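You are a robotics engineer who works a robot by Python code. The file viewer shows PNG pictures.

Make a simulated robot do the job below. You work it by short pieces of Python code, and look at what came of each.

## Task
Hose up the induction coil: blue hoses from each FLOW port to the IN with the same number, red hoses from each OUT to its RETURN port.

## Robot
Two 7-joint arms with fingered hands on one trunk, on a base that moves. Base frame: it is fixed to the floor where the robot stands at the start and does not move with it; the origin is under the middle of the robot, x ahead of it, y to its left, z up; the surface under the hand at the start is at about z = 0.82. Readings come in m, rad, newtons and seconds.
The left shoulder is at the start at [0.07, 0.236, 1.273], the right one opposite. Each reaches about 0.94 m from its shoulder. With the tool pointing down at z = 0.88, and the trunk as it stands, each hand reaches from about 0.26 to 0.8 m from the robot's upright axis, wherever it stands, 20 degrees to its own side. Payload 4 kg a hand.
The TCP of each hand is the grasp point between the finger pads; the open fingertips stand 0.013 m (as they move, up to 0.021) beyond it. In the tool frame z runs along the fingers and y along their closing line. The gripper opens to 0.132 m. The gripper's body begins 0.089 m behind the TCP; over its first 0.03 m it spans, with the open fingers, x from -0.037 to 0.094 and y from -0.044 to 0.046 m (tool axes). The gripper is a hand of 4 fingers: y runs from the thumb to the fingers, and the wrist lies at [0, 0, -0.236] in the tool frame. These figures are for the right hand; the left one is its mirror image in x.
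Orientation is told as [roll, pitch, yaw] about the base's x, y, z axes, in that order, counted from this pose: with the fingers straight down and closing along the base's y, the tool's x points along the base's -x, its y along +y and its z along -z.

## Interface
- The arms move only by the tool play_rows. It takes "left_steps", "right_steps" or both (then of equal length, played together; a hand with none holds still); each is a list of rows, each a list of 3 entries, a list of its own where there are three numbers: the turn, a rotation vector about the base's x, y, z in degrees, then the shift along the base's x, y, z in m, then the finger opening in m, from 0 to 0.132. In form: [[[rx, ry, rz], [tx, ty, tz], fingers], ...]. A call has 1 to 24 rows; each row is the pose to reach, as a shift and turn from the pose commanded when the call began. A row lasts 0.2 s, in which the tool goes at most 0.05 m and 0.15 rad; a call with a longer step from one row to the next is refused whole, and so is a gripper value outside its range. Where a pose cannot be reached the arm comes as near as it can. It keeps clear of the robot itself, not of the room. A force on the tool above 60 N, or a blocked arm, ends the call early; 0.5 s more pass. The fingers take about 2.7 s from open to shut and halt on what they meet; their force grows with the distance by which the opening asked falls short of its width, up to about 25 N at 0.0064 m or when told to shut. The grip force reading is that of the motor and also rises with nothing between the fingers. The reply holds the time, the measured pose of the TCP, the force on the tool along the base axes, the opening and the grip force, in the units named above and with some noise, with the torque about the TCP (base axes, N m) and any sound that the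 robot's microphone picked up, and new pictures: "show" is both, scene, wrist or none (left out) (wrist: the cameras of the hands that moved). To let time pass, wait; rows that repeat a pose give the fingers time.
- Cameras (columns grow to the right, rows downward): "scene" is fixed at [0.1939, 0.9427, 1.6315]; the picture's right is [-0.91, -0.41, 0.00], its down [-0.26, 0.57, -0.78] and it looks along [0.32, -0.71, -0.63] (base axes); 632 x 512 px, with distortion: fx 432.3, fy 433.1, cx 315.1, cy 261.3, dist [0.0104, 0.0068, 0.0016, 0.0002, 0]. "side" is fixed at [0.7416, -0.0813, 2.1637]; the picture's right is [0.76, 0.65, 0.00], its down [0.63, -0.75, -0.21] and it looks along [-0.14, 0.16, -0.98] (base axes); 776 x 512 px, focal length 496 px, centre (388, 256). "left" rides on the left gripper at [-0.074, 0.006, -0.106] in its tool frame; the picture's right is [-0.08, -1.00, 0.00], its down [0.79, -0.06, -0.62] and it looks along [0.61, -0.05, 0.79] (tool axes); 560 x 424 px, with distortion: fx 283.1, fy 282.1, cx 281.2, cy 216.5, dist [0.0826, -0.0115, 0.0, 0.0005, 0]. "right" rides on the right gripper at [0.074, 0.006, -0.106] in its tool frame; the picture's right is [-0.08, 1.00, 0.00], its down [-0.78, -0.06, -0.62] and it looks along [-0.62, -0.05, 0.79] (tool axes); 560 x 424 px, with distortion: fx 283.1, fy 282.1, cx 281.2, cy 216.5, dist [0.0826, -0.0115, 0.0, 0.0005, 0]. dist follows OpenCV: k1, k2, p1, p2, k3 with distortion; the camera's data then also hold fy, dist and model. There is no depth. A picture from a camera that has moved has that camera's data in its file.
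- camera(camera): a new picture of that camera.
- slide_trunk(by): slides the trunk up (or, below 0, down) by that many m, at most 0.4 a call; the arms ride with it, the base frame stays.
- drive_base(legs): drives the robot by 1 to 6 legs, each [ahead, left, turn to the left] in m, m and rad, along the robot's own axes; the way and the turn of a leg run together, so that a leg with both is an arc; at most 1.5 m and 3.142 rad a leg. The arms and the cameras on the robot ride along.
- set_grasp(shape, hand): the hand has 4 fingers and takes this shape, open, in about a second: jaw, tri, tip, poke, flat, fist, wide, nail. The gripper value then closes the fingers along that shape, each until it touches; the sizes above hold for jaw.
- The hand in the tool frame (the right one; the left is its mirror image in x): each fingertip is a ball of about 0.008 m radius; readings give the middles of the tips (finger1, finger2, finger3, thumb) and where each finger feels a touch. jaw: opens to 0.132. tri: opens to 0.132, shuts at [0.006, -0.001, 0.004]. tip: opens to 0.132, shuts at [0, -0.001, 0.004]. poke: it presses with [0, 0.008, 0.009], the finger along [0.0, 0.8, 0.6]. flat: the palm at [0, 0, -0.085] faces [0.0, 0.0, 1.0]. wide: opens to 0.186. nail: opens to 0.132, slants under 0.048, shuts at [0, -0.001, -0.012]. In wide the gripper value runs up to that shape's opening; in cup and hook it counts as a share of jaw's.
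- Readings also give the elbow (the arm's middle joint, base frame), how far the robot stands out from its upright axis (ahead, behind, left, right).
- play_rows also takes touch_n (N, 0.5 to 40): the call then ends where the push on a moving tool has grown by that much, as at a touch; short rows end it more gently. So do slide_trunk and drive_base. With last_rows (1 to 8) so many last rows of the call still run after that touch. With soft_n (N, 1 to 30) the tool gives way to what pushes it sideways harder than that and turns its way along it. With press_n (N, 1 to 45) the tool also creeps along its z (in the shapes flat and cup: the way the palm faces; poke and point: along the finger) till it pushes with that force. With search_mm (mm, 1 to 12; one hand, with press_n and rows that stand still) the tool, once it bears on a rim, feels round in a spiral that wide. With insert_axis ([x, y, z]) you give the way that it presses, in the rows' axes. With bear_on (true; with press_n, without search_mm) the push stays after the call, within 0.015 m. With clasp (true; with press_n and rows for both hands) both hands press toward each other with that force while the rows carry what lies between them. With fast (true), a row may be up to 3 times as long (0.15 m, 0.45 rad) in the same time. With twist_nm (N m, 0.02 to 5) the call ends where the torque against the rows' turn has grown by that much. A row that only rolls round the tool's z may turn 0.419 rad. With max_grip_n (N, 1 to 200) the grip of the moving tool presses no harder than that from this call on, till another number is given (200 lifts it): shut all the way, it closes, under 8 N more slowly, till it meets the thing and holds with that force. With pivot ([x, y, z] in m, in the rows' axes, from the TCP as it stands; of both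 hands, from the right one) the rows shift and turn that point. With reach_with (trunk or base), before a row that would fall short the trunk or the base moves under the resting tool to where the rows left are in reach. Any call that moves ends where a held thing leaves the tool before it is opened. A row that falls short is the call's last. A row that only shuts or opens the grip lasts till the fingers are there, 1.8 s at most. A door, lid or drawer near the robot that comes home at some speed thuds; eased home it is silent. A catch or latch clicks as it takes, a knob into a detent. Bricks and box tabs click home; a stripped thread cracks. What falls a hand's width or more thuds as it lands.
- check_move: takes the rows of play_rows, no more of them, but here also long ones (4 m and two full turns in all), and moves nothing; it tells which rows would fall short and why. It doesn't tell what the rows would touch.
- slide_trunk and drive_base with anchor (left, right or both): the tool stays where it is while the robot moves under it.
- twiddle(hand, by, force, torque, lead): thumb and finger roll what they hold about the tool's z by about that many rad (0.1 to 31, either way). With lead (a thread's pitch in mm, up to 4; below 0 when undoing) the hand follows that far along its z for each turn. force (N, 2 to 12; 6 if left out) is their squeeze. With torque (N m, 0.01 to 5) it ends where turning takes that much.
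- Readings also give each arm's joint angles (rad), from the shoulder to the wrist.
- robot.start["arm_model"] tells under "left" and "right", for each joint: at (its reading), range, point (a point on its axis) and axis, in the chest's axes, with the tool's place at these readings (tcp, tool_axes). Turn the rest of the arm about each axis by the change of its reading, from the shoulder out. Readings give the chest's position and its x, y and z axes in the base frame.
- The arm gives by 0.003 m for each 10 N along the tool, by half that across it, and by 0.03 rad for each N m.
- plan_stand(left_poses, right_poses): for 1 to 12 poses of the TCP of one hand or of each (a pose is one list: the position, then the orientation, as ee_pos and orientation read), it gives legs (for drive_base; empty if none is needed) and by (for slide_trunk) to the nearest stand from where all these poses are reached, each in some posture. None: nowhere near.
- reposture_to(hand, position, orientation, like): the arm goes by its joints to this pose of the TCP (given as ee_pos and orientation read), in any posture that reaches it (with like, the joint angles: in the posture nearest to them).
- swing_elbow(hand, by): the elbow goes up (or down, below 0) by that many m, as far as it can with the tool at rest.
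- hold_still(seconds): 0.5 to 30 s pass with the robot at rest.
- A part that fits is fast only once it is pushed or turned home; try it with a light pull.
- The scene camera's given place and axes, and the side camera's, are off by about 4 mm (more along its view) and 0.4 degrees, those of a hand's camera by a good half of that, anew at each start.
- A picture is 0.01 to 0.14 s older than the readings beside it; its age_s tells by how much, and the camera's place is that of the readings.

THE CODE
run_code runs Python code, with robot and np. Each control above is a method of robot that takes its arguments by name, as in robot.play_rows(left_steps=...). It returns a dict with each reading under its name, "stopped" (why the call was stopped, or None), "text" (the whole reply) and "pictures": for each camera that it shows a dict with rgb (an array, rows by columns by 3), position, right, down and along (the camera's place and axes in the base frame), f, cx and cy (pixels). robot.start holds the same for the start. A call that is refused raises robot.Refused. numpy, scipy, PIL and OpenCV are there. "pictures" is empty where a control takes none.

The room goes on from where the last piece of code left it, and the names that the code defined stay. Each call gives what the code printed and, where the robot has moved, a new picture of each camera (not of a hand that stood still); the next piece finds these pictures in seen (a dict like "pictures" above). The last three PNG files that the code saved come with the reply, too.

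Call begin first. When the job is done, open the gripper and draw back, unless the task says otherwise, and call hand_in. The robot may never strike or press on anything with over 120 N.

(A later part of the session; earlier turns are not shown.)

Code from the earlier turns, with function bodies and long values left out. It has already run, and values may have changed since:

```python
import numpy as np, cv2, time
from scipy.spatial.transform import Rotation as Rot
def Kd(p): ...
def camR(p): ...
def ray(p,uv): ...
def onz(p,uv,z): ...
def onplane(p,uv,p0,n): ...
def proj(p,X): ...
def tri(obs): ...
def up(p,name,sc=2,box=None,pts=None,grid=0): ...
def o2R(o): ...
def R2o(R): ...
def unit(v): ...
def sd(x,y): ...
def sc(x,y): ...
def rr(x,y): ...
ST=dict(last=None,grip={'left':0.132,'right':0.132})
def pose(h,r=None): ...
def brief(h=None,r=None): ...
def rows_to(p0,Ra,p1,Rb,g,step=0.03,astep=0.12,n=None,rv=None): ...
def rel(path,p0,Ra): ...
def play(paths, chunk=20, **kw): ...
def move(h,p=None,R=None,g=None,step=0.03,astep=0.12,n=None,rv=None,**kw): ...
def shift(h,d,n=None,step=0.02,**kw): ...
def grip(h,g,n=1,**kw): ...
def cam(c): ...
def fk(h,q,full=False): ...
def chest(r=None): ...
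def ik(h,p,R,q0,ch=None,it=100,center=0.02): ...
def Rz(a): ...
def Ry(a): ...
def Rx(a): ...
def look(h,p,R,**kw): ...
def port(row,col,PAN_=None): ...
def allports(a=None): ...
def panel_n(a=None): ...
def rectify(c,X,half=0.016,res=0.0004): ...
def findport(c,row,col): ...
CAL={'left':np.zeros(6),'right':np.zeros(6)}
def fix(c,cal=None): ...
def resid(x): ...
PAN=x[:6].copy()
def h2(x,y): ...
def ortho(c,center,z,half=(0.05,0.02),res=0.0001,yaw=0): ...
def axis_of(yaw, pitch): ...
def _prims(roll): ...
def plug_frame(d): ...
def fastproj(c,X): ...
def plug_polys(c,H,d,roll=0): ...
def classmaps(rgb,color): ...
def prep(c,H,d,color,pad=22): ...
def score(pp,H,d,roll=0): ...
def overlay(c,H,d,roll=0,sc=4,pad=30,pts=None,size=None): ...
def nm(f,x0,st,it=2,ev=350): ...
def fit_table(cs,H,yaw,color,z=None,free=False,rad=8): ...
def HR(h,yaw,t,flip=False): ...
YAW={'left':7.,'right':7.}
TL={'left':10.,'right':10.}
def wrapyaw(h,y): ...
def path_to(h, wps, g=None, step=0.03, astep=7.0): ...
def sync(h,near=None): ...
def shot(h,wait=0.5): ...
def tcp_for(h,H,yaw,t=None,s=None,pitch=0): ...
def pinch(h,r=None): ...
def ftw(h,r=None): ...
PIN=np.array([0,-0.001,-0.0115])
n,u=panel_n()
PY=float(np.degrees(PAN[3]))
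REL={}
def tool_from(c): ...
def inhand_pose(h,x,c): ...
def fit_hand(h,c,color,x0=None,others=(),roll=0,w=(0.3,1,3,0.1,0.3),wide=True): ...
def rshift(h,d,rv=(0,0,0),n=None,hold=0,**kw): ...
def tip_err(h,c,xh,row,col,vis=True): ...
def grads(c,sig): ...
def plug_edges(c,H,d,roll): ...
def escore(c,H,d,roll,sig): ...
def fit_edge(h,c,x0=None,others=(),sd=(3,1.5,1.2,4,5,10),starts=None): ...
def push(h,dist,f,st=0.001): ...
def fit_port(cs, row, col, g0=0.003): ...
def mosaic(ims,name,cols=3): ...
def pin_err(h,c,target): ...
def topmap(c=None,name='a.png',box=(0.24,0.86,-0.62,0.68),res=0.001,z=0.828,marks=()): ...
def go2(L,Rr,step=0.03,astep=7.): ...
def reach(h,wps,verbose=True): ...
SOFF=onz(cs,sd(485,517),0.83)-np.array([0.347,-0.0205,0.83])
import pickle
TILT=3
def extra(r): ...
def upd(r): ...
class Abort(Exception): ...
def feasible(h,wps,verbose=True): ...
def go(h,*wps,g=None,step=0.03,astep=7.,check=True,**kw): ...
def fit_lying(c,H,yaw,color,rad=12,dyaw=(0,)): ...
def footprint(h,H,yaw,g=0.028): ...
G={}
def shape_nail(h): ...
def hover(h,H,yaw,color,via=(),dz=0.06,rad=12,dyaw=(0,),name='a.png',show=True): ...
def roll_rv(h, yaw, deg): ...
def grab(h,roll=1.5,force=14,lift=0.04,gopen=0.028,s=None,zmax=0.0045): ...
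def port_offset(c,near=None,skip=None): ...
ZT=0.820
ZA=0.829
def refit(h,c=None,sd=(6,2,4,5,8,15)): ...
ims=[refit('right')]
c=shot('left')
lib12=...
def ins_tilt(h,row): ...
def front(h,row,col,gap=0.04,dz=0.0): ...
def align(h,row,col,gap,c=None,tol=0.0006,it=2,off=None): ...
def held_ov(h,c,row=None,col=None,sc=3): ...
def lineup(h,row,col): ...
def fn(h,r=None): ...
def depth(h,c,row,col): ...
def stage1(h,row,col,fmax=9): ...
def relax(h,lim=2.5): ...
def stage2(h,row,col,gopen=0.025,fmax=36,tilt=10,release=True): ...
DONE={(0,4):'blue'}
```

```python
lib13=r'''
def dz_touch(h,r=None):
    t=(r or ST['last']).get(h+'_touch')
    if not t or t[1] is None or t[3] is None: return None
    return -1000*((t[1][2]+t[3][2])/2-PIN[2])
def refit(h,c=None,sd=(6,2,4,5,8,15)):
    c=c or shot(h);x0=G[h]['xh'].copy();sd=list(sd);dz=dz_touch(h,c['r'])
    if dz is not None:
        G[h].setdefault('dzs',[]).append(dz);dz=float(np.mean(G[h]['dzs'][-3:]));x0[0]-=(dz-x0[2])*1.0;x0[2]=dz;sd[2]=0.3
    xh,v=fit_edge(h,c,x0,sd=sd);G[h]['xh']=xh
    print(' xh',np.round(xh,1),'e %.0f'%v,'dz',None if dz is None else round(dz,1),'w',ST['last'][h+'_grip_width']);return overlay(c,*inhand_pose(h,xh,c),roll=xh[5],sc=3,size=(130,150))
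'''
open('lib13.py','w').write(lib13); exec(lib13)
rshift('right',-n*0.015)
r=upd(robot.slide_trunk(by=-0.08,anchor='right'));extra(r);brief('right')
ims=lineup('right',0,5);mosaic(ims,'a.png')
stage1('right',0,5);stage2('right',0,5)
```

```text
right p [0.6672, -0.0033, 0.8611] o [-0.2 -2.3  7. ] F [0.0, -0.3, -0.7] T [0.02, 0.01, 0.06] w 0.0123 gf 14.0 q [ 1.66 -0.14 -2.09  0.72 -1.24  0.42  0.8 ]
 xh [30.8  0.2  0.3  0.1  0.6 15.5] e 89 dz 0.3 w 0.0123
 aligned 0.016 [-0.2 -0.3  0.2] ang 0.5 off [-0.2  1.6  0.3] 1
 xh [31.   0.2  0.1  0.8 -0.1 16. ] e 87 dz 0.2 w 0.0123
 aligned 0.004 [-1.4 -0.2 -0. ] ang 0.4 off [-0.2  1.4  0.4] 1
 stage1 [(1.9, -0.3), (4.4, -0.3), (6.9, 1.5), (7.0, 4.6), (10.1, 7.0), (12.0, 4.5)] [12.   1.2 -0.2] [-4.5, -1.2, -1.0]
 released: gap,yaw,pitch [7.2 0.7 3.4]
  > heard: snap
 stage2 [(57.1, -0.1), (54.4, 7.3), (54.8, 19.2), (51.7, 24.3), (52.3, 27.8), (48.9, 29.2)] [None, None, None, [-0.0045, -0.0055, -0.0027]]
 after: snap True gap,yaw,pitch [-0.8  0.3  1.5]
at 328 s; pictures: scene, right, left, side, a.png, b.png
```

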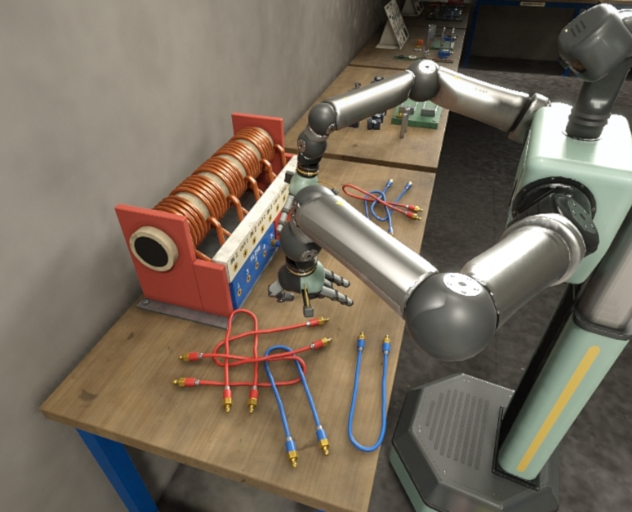

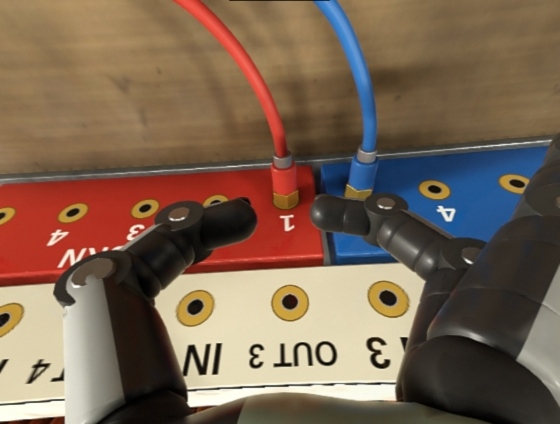

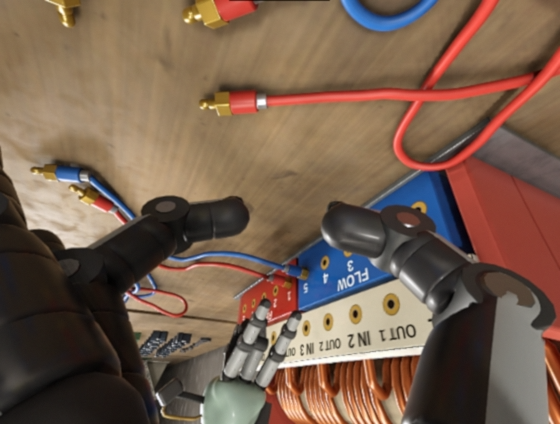

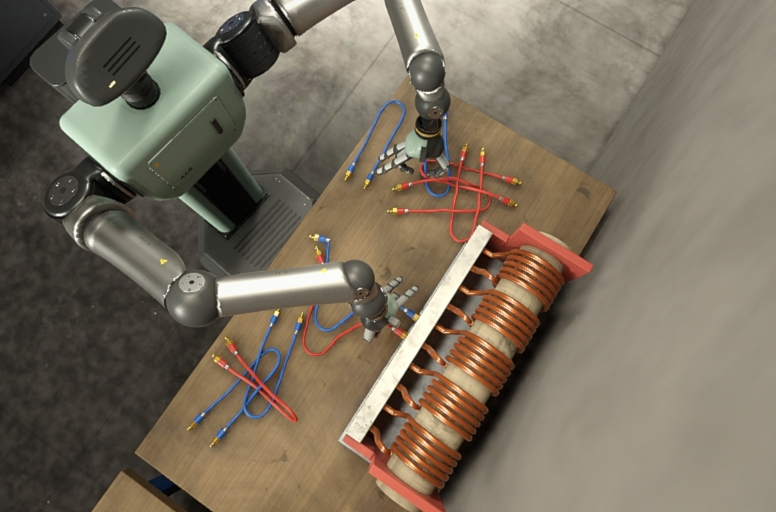

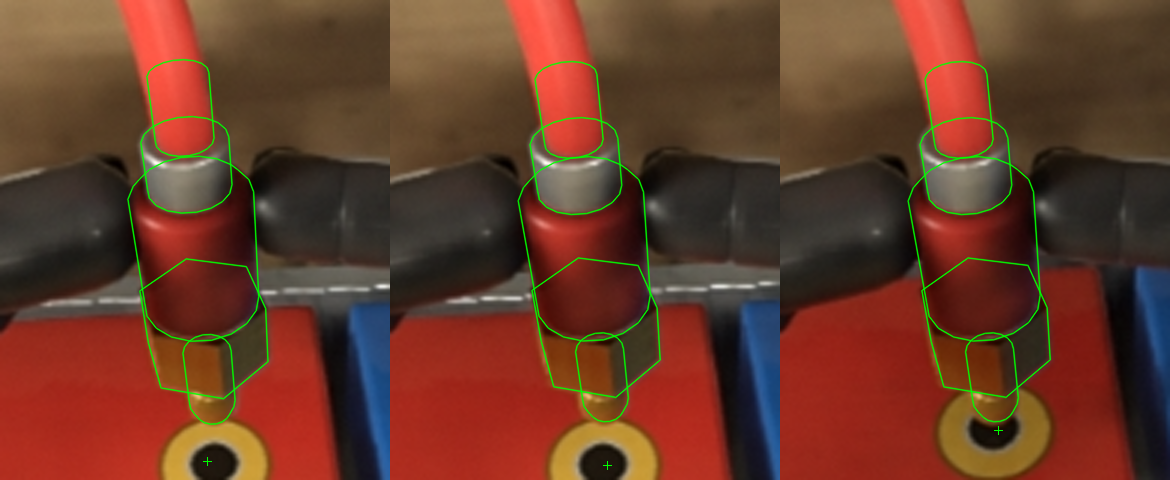

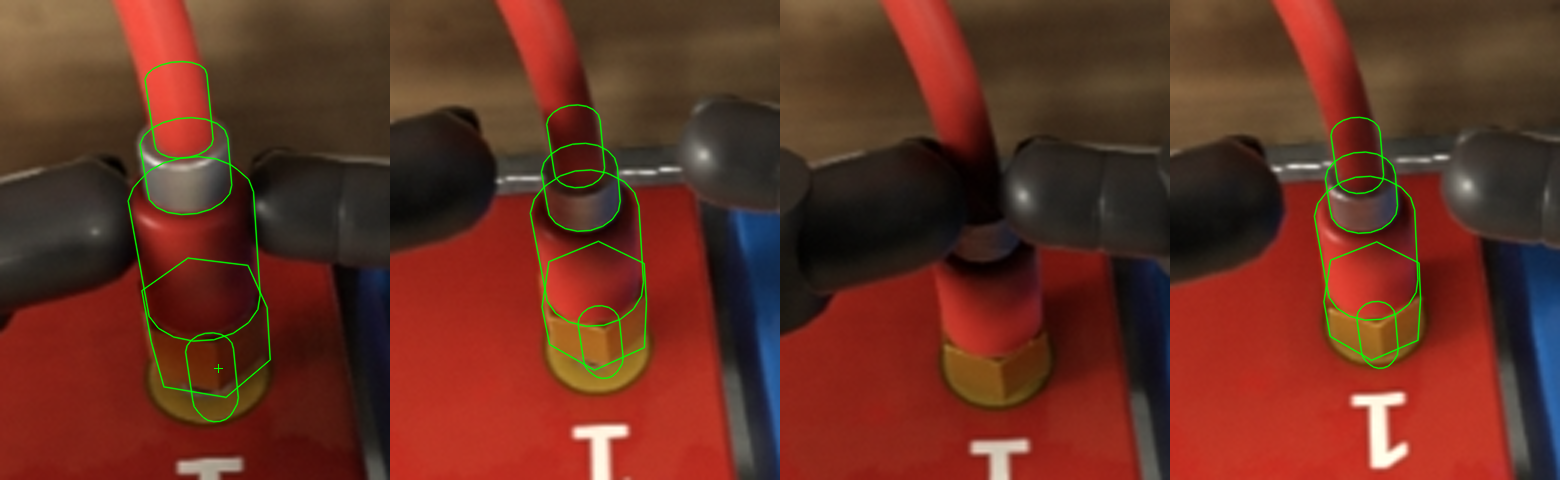

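```python
pickle.dump(dict(PAN=PAN,CAL=CAL,REL=REL,SOFF=SOFF),open('state.pkl','wb'))
go('right',([0.58,-0.1,0.97],30,3))
r=upd(robot.slide_trunk(by=0.08));extra(r)
go('right',([0.40,-0.30,0.98],90,3),([0.385,-0.31,0.90],90,3),g=0.003)
c=shot('right');cR=c
topmap(c,'a.png',box=(0.30,0.62,-0.46,-0.1),res=0.0004)
for H,y in (([0.388,-0.308],168),([0.39,-0.359],183)):
    f=fit_lying(c,H,y,'red');print(f)
```

```text
{'H': array([ 0.3812, -0.3059,  0.8291]), 'd': array([-0.9796,  0.2005,  0.0098]), 'yaw': np.float64(168.43111355088135), 'pitch': np.float64(0.5602359927629432), 'roll': np.float64(-14.028149665363802), 'v': np.float64(1236.515380859375), 'e': np.float64(118.79586445418462)}
{'H': array([ 0.3876, -0.3577,  0.83  ]), 'd': array([-0.996 , -0.0662, -0.0593]), 'yaw': np.float64(183.799648663085), 'pitch': np.float64(-3.4015934656550013), 'roll': np.float64(-8.608313707221683), 'v': np.float64(2565.249267578125), 'e': np.float64(176.98986308391292)}
at 335 s; pictures: scene, right, left, side, a.png
```

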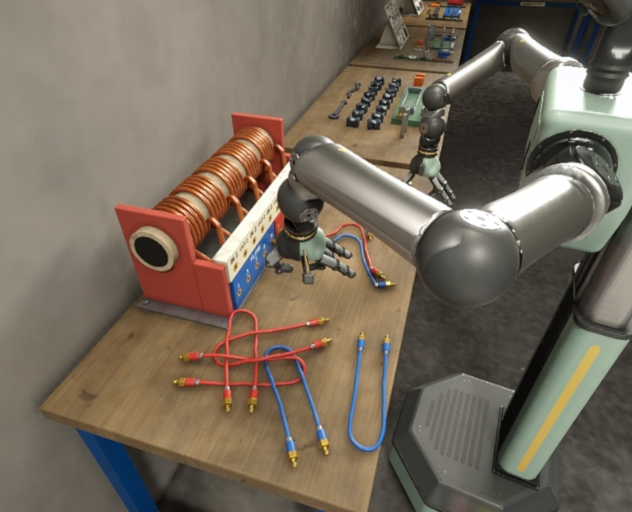

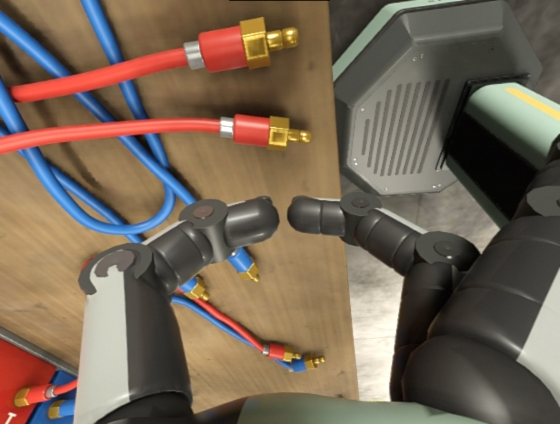

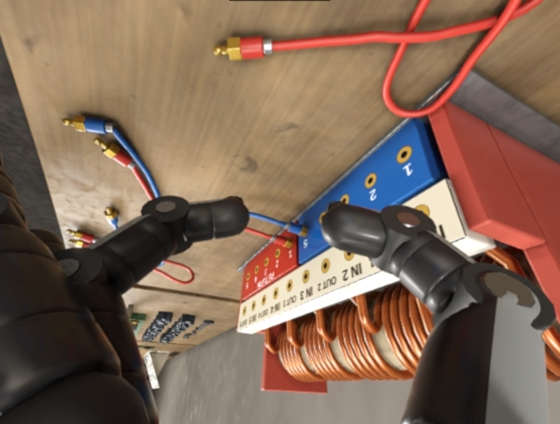

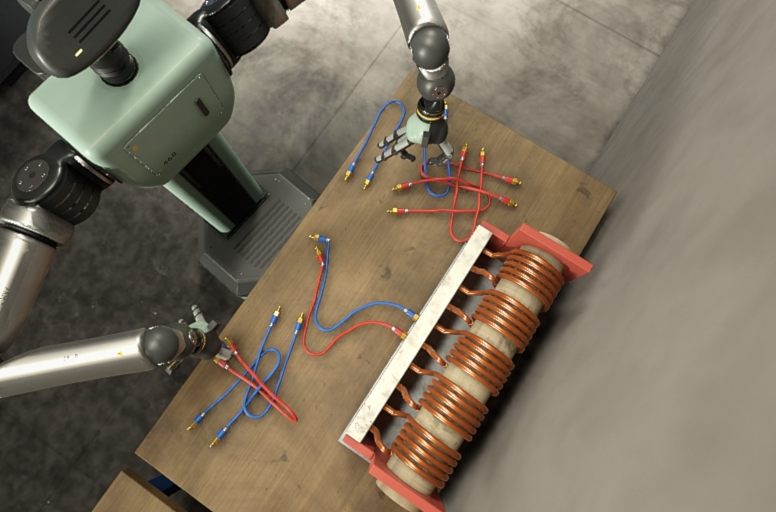

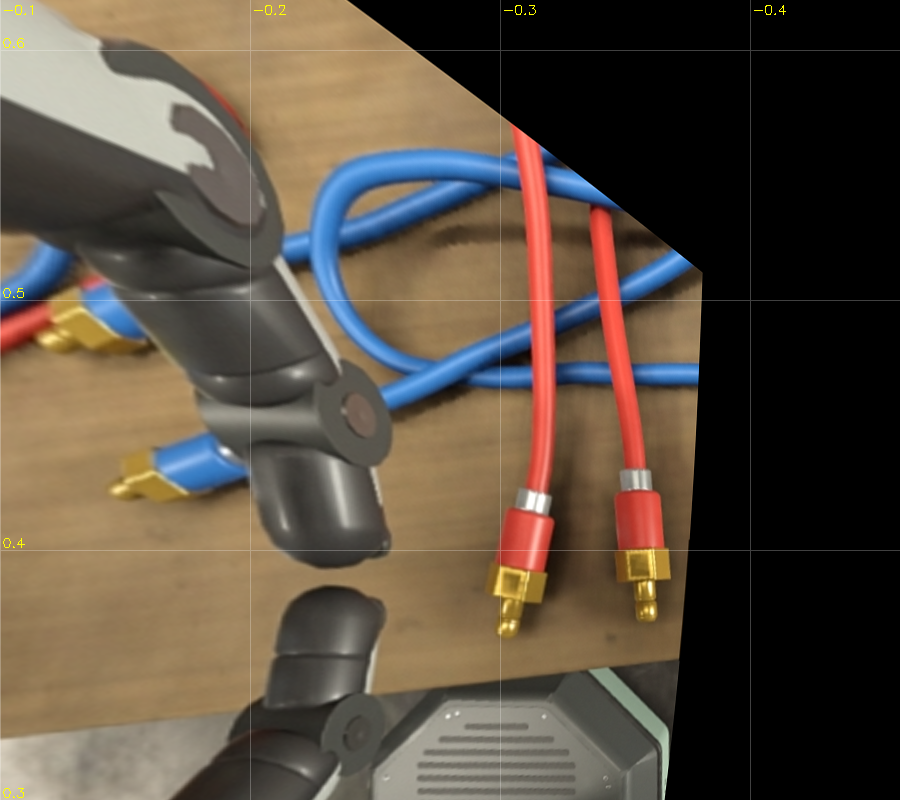

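```python
def nudge(h,xy,yaw,vec,zb=0.0115,via=()):
    yaw=wrapyaw(h,yaw);R=HR(h,yaw,0);tg=np.array([xy[0],xy[1],ZT+zb])
    go(h,*via,(tg-R@PIN+[0,0,0.05],yaw,0),g=0.003)
    c=shot(h);p,R_=tool_from(c);d=tg-(p+R_@PIN);rshift(h,[d[0],d[1],d[2]+0.025])
    r=rshift(h,[0,0,-0.025],n=8,touch_n=3);extra(r)
    if r['stopped']:
        zz=(pose(h)[0]+R@PIN)[2]-ZT;print('stopped at',zz)
        if zz>0.016: rshift(h,[0,0,0.03]);raise Abort('blade blocked')
    r=rshift(h,[vec[0],vec[1],0],n=max(2,int(np.hypot(*vec)/0.006)),touch_n=6);extra(r)
    rshift(h,[-vec[0]*0.003/np.hypot(*vec),-vec[1]*0.003/np.hypot(*vec),0.06])
nudge('right',(0.373,-0.3335),90,(0.004,-0.032))
f=hover('right',[0.381,-0.306],168.4,'red')
```

```text
hover [ 0.3805 -0.3055  0.8297] yaw 166.6 pitch -0.1 roll -7.9 v 1396 e 74
at 348 s; pictures: scene, right, side, a.png
```

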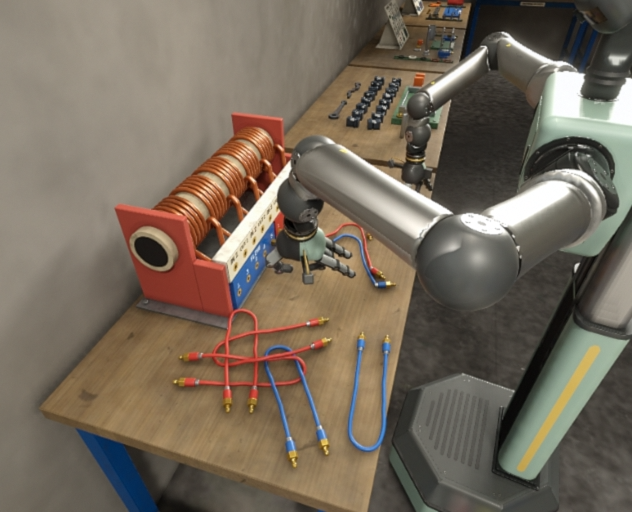

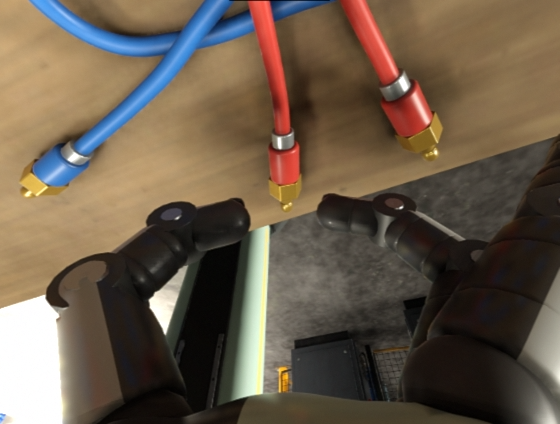

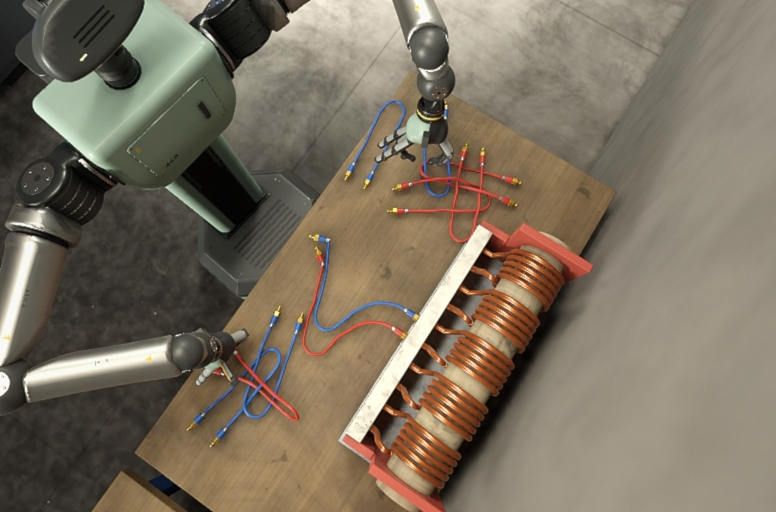

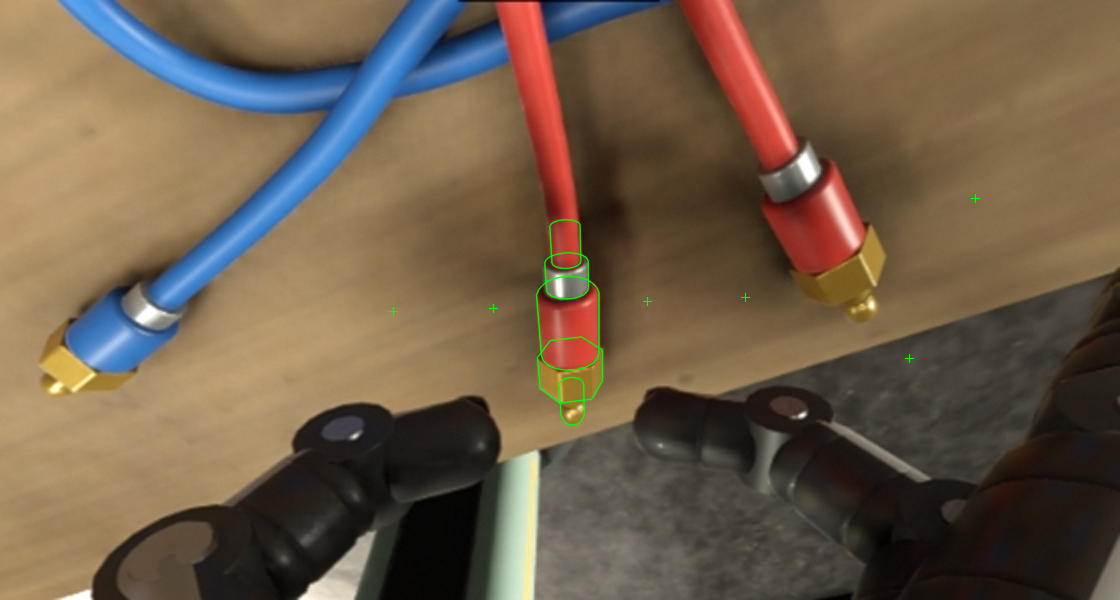

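```python
SG=0.027
xh=grab('right');refit('right')
go('left',([0.50,0.25,1.0],-70,25))
go('right',([0.50,-0.30,0.98],YAW['right'],5),([0.58,-0.30,1.12],YAW['right'],8),step=0.015);brief('right')
c=shot('left');up(np.rot90(c['rgb'],2),'a.png',2)
```

```text
down: ball height -0.5 mm [0.5, 0.8, 2.9] [None, None, None, [0.0024, -0.0222, -0.0027]]
held w 0.0001 gf 14.4 xh [28.3 -2.  -6.7 -3.5  3.2  0.8] e 13
Traceback (most recent call last):
  File "code42", line 3, in <module>
    xh=grab('right');refit('right')
Abort: nothing held
at 358 s; pictures: scene, right, side, b.png
```

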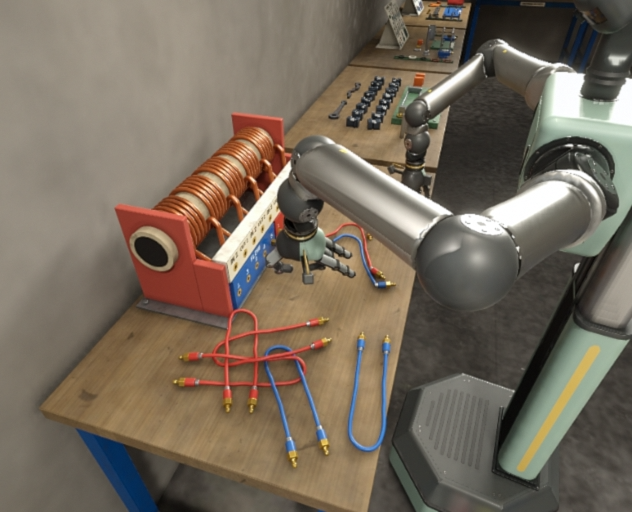

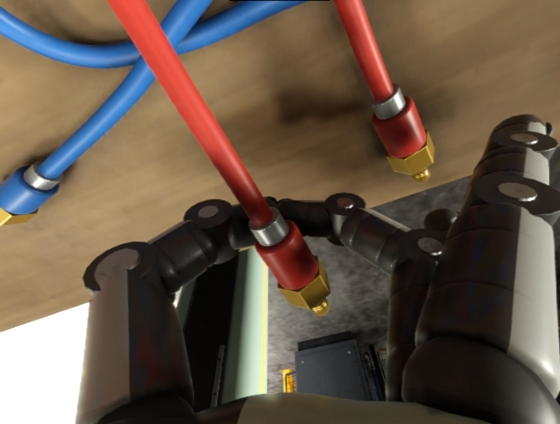

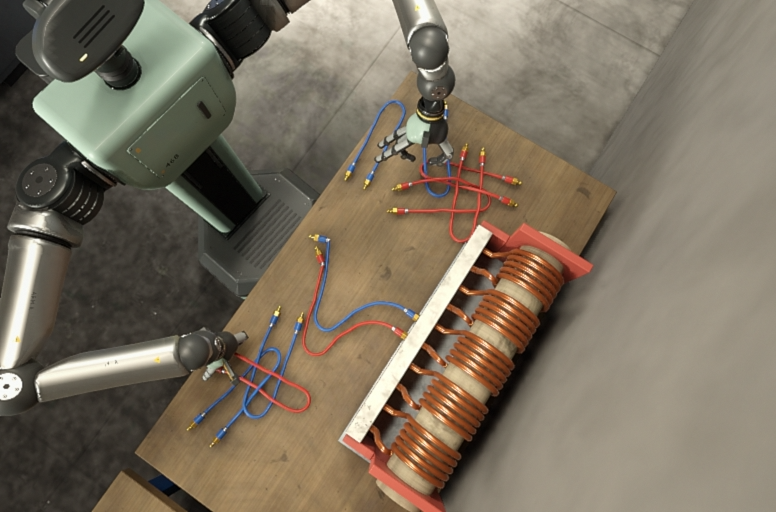

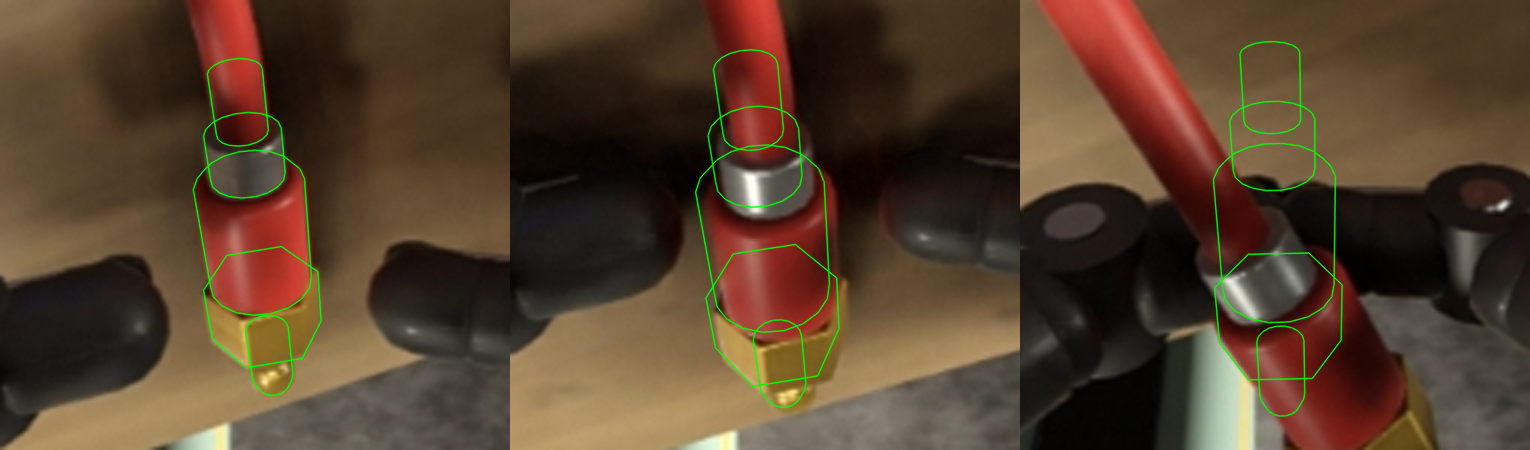

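```python
r=rshift('right',[0,0,-0.037],n=8,touch_n=4);extra(r)
r=grip('right',0.036,2);r=rshift('right',[0,0,0.05],n=6);extra(r)
c=shot('right');topmap(c,'c.png',box=(0.32,0.52,-0.42,-0.2),res=0.0004)
```

```text
> stopped in row 8 (right hand) (touch)
at 364 s; pictures: scene, right, side, c.png
```

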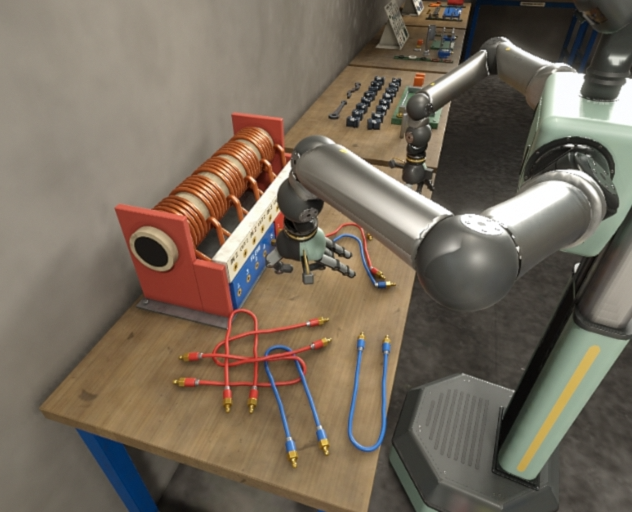

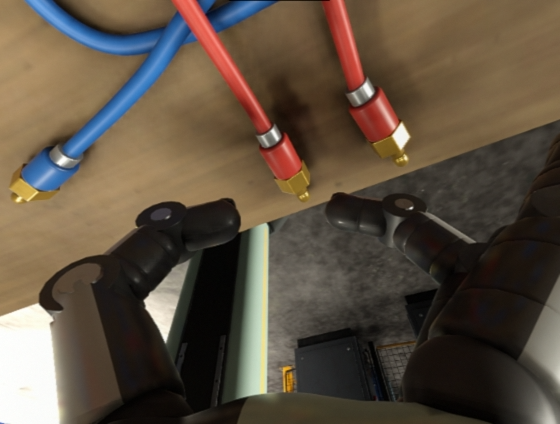

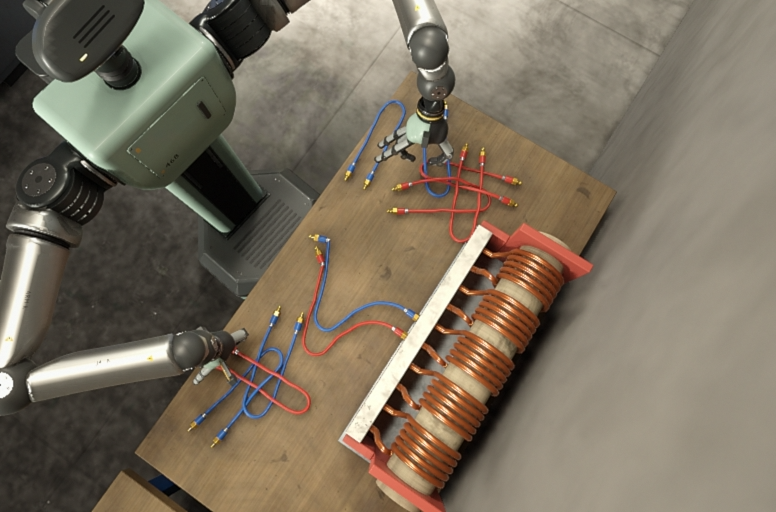

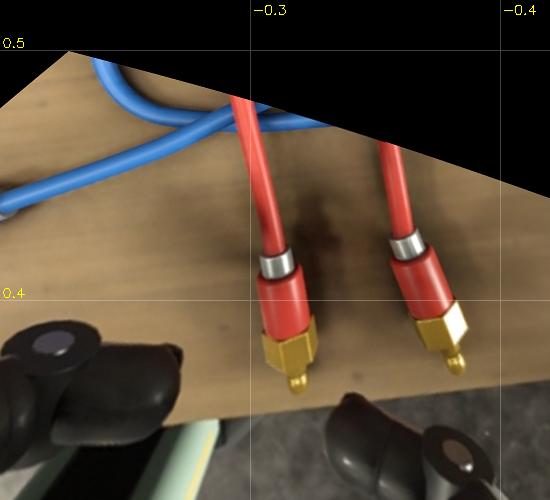

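```python
lib14=r'''
def grab(h,roll=1.5,force=14,lift=0.04,gopen=0.028,s=None,zmax=0.0045,rise=0.003):
    f=G[h];col=f['color'];s=SG if s is None else s;ims=[];sg=1 if h=='left' else -1
    def aim(c,f,dz):
        p,R=tool_from(c);Rw=Rot.from_rotvec(roll_rv(h,f['yaw'],roll),degrees=True).as_matrix()@HR(h,f['yaw'],TILT)
        tg=f['H']-axis_of(f['yaw'],0)*s-Rw@PIN+[0,0,dz]
        return tg-p,np.degrees(Rot.from_matrix(Rw@R.T).as_rotvec())
    ST['grip'][h]=gopen
    c=shot(h,0);r=rshift(h,*aim(c,f,0.026));extra(r)
    c=shot(h);f=fit_lying(c,f['H'],f['yaw'],col,rad=4);G[h]=dict(f,color=col);YAW[h]=f['yaw'];TL[h]=TILT
    ims.append(overlay(c,f['H'],f['d'],f['roll'],sc=3,size=(170,150)))
    d,rv=aim(c,f,0.018);r=rshift(h,d,rv);extra(r)
    r=rshift(h,[0,0,-0.022],n=11,touch_n=3)
    r=upd(robot.play_rows(**{h+'_steps':[[[0,0,0],[0,0,0],gopen]]*6},press_n=3));extra(r)
    c=shot(h,0);p,R=tool_from(c);zb=(p+R@PIN)[2]-ZA
    print('down: ball height %.1f mm'%(zb*1000),r[h+'_force'],r.get(h+'_touch'))
    if zb>zmax:
        ims.append(overlay(c,f['H'],f['d'],f['roll'],sc=3,size=(170,150)));mosaic(ims,'b.png');rshift(h,[0,0,0.03]);raise Abort('blocked above the bench')
    t=r.get(h+'_touch') or [None]*4
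    onbench=any(q is not None and q[2]>-0.006 and abs(q[1])<0.035 for q in (t[1],t[3]))
    up_=rise if onbench else max(0,rise-0.0006-max(zb,0))
    r=rshift(h,[0,0,up_+0.0009],n=2,hold=1)
    c=shot(h);x,v=fit_edge(h,c,[s*1000,0,-(rise*1000-0.3),0,-TILT,f['roll']],sd=(4,3,0.6,4,3,15))
    print(' open: xh',np.round(x,1),'e %.0f'%v,onbench);ims.append(overlay(c,*inhand_pose(h,x,c),roll=x[5],sc=3,size=(170,150)))
    a=axis_of(f['yaw'],0);l=np.array([-a[1],a[0],0]);ds=np.clip(x[0]/1000-s,-.004,.004);dy=np.clip(x[1]/1000-0.0007*sg,-.003,.003)
    if v>40 and (abs(ds)>0.001 or abs(dy)>0.001): rshift(h,a*ds+l*dy,n=1,hold=1)
    r=grip(h,0.0,1,max_grip_n=9);extra(r);print(' shut',r[h+'_grip_width'],r[h+'_force'],None if not r.get(h+'_touch') else (r[h+'_touch'][1],r[h+'_touch'][3]))
    r=rshift(h,[0,0,0.016],n=3);extra(r)
    r=rshift(h,[0,0,lift-0.016],n=3,max_grip_n=force);extra(r)
    c=shot(h);G[h]['xh']=np.array([s*1000,0.9*sg,-6,0,0,x[5]]);w=ST['last'][h+'_grip_width']
    dz=dz_touch(h,c['r'])
    if dz is not None: G[h]['xh'][2]=dz
    ims.append(refit(h,c) if w>0.006 else up(c,None,3,(200,150,370,300)));mosaic(ims,'b.png')
    if w<0.006: raise Abort('nothing held')
    return G[h]['xh']
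'''
open('lib14.py','w').write(lib14); exec(lib14)
f=hover('right',[0.377,-0.317],189,'red',show=False)
xh=grab('right',gopen=0.027)
```

```text
hover [ 0.3794 -0.3179  0.8293] yaw 188.8 pitch -2.3 roll -17.4 v 1497 e 73
down: ball height -1.1 mm [0.0, -0.2, 4.2] [None, None, None, [0.0022, -0.0206, -0.003]]
 open: xh [ 29.1  -0.6  -1.2   0.3  -4.8 -12.8] e 67 True
 shut 0.014 [0.4, -0.4, 2.1] ([-0.0001, 0.0079, -0.0112], [-0.0002, -0.0104, -0.0131])
 xh [ 25.1   0.4   0.3  -0.2  -6.8 -22.6] e 101 dz 0.3 w 0.0119
at 378 s; pictures: scene, right, side, b.png
```

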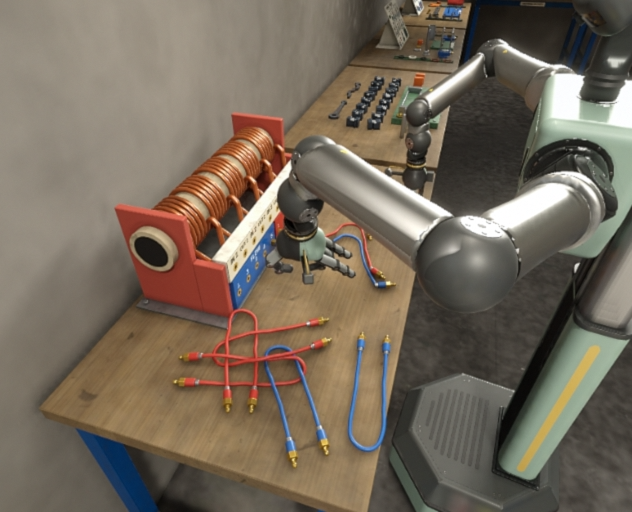

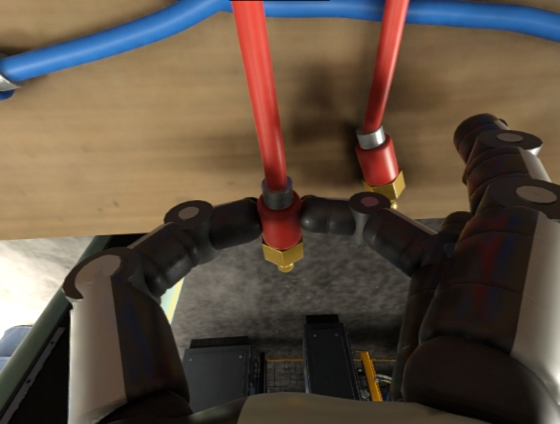

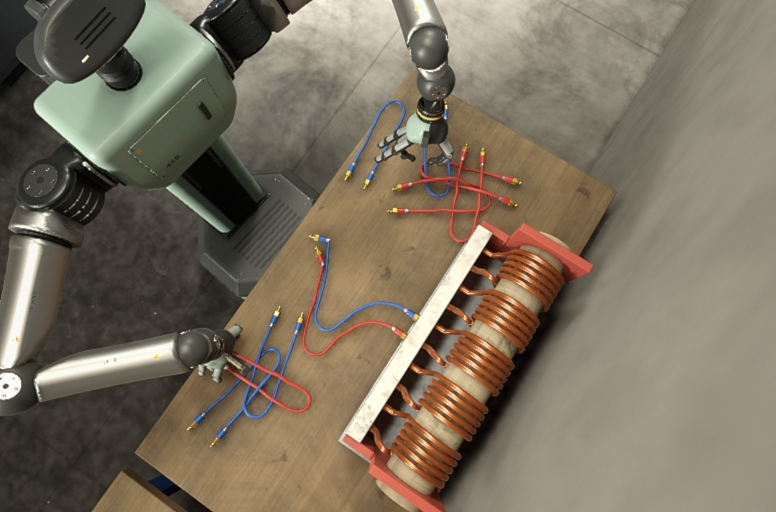

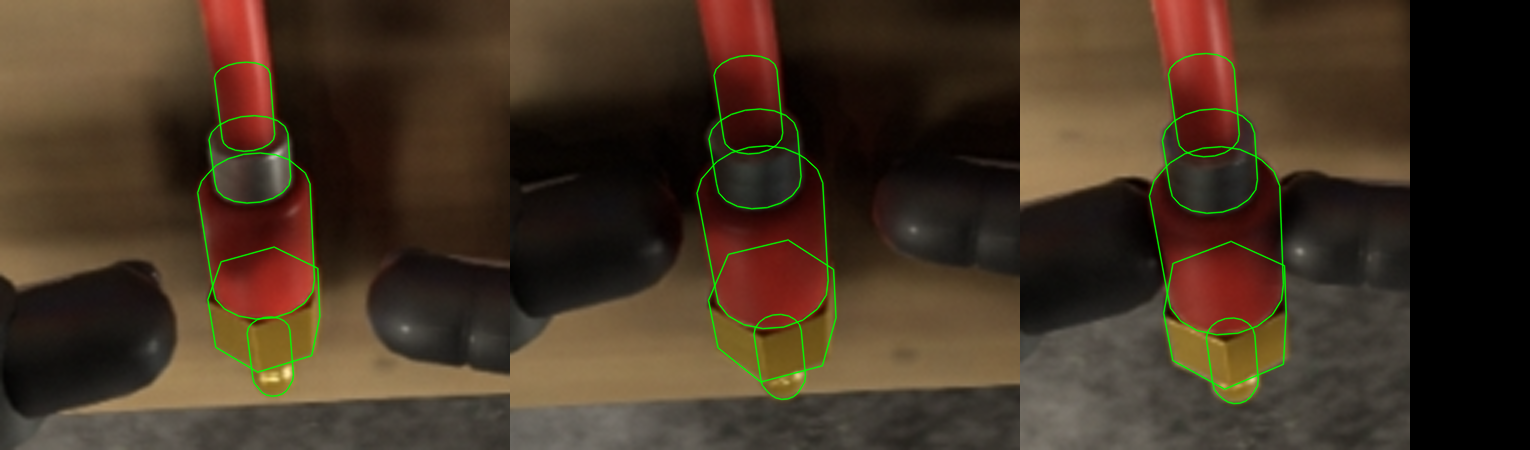

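```python
go('left',([0.50,0.20,1.0],-70,25))
go('right',([0.50,-0.30,0.98],YAW['right'],5),([0.58,-0.30,1.12],YAW['right'],8),step=0.015);brief('right');refit('right')
c=shot('left',0);up(np.rot90(c['rgb'],2),'a.png',4,(200,0,460,260))
```

```text
right p [0.58, -0.3011, 1.1209] o [   0.1   -7.7 -171. ] F [0.2, -0.6, -0.5] T [0.04, 0.04, -0.04] w 0.012 gf 14.0 q [ 2.3   0.43 -2.48  1.37 -1.32  0.82 -2.62]
 xh [ 24.7   0.1   0.2   0.3  -1.3 -25.8] e 141 dz 0.2 w 0.012
at 387 s; pictures: scene, right, left, side, a.png
```

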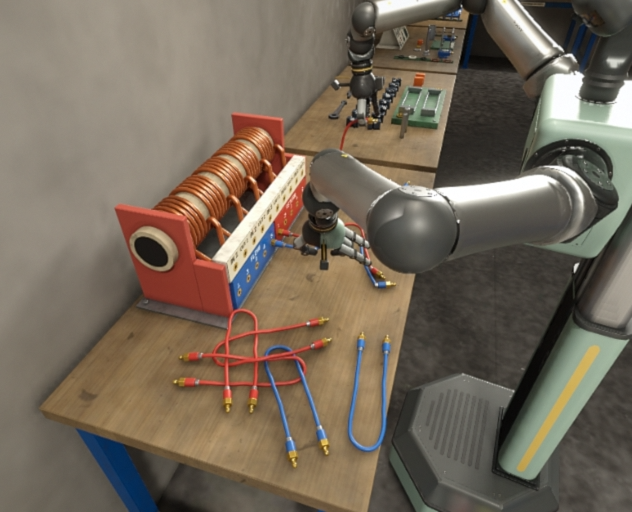

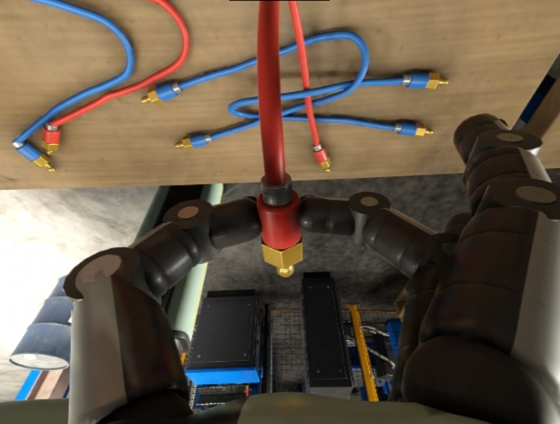

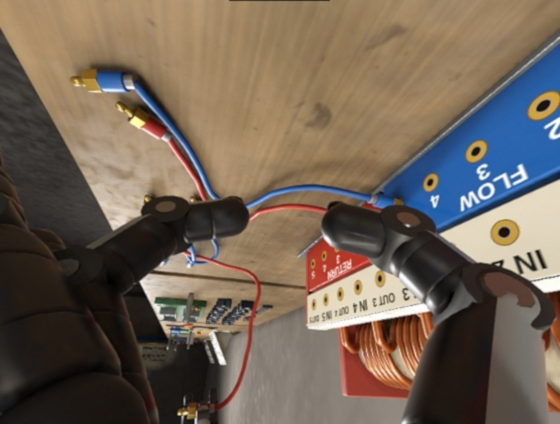

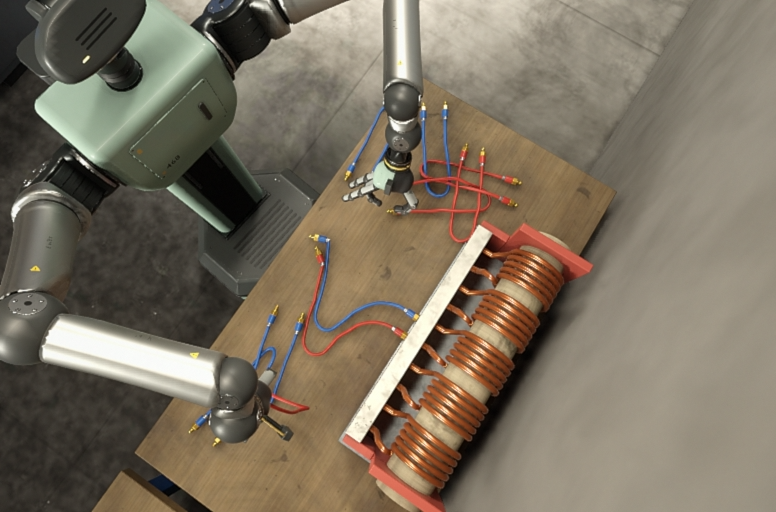

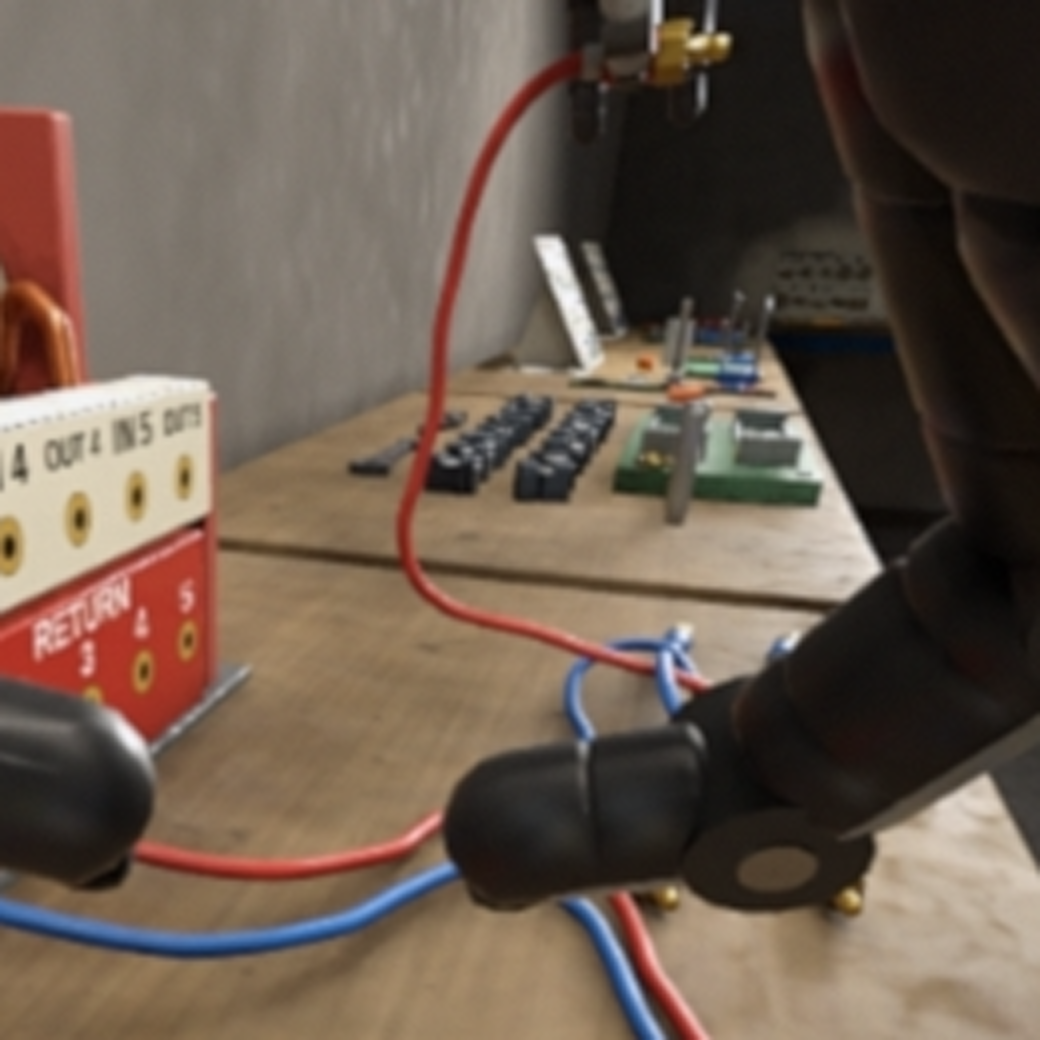

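```python
go('left',([0.48,0.15,0.98],-75,40))
go('right',([0.62,-0.30,1.14],150,8),step=0.015)
r=upd(robot.slide_trunk(by=0.18));extra(r);brief('right')
go('right',([0.63,-0.32,1.35],100,8),step=0.015);refit('right')
c=shot('left',0.5);up(np.rot90(c['rgb'],2),'a.png',2)
```

```text
right p [0.6192, -0.301, 1.3205] o [  0.1  -8.4 150.1] F [0.0, -0.1, -1.0] T [0.0, 0.05, 0.01] w 0.0119 gf 14.1 q [ 2.24  0.34 -2.54  1.1  -1.36  0.99 -2.13]
 xh [ 23.6   0.1   0.1  -0.3  17.2 -27.4] e 100 dz 0.2 w 0.0113
at 397 s; pictures: scene, right, left, side, a.png
```

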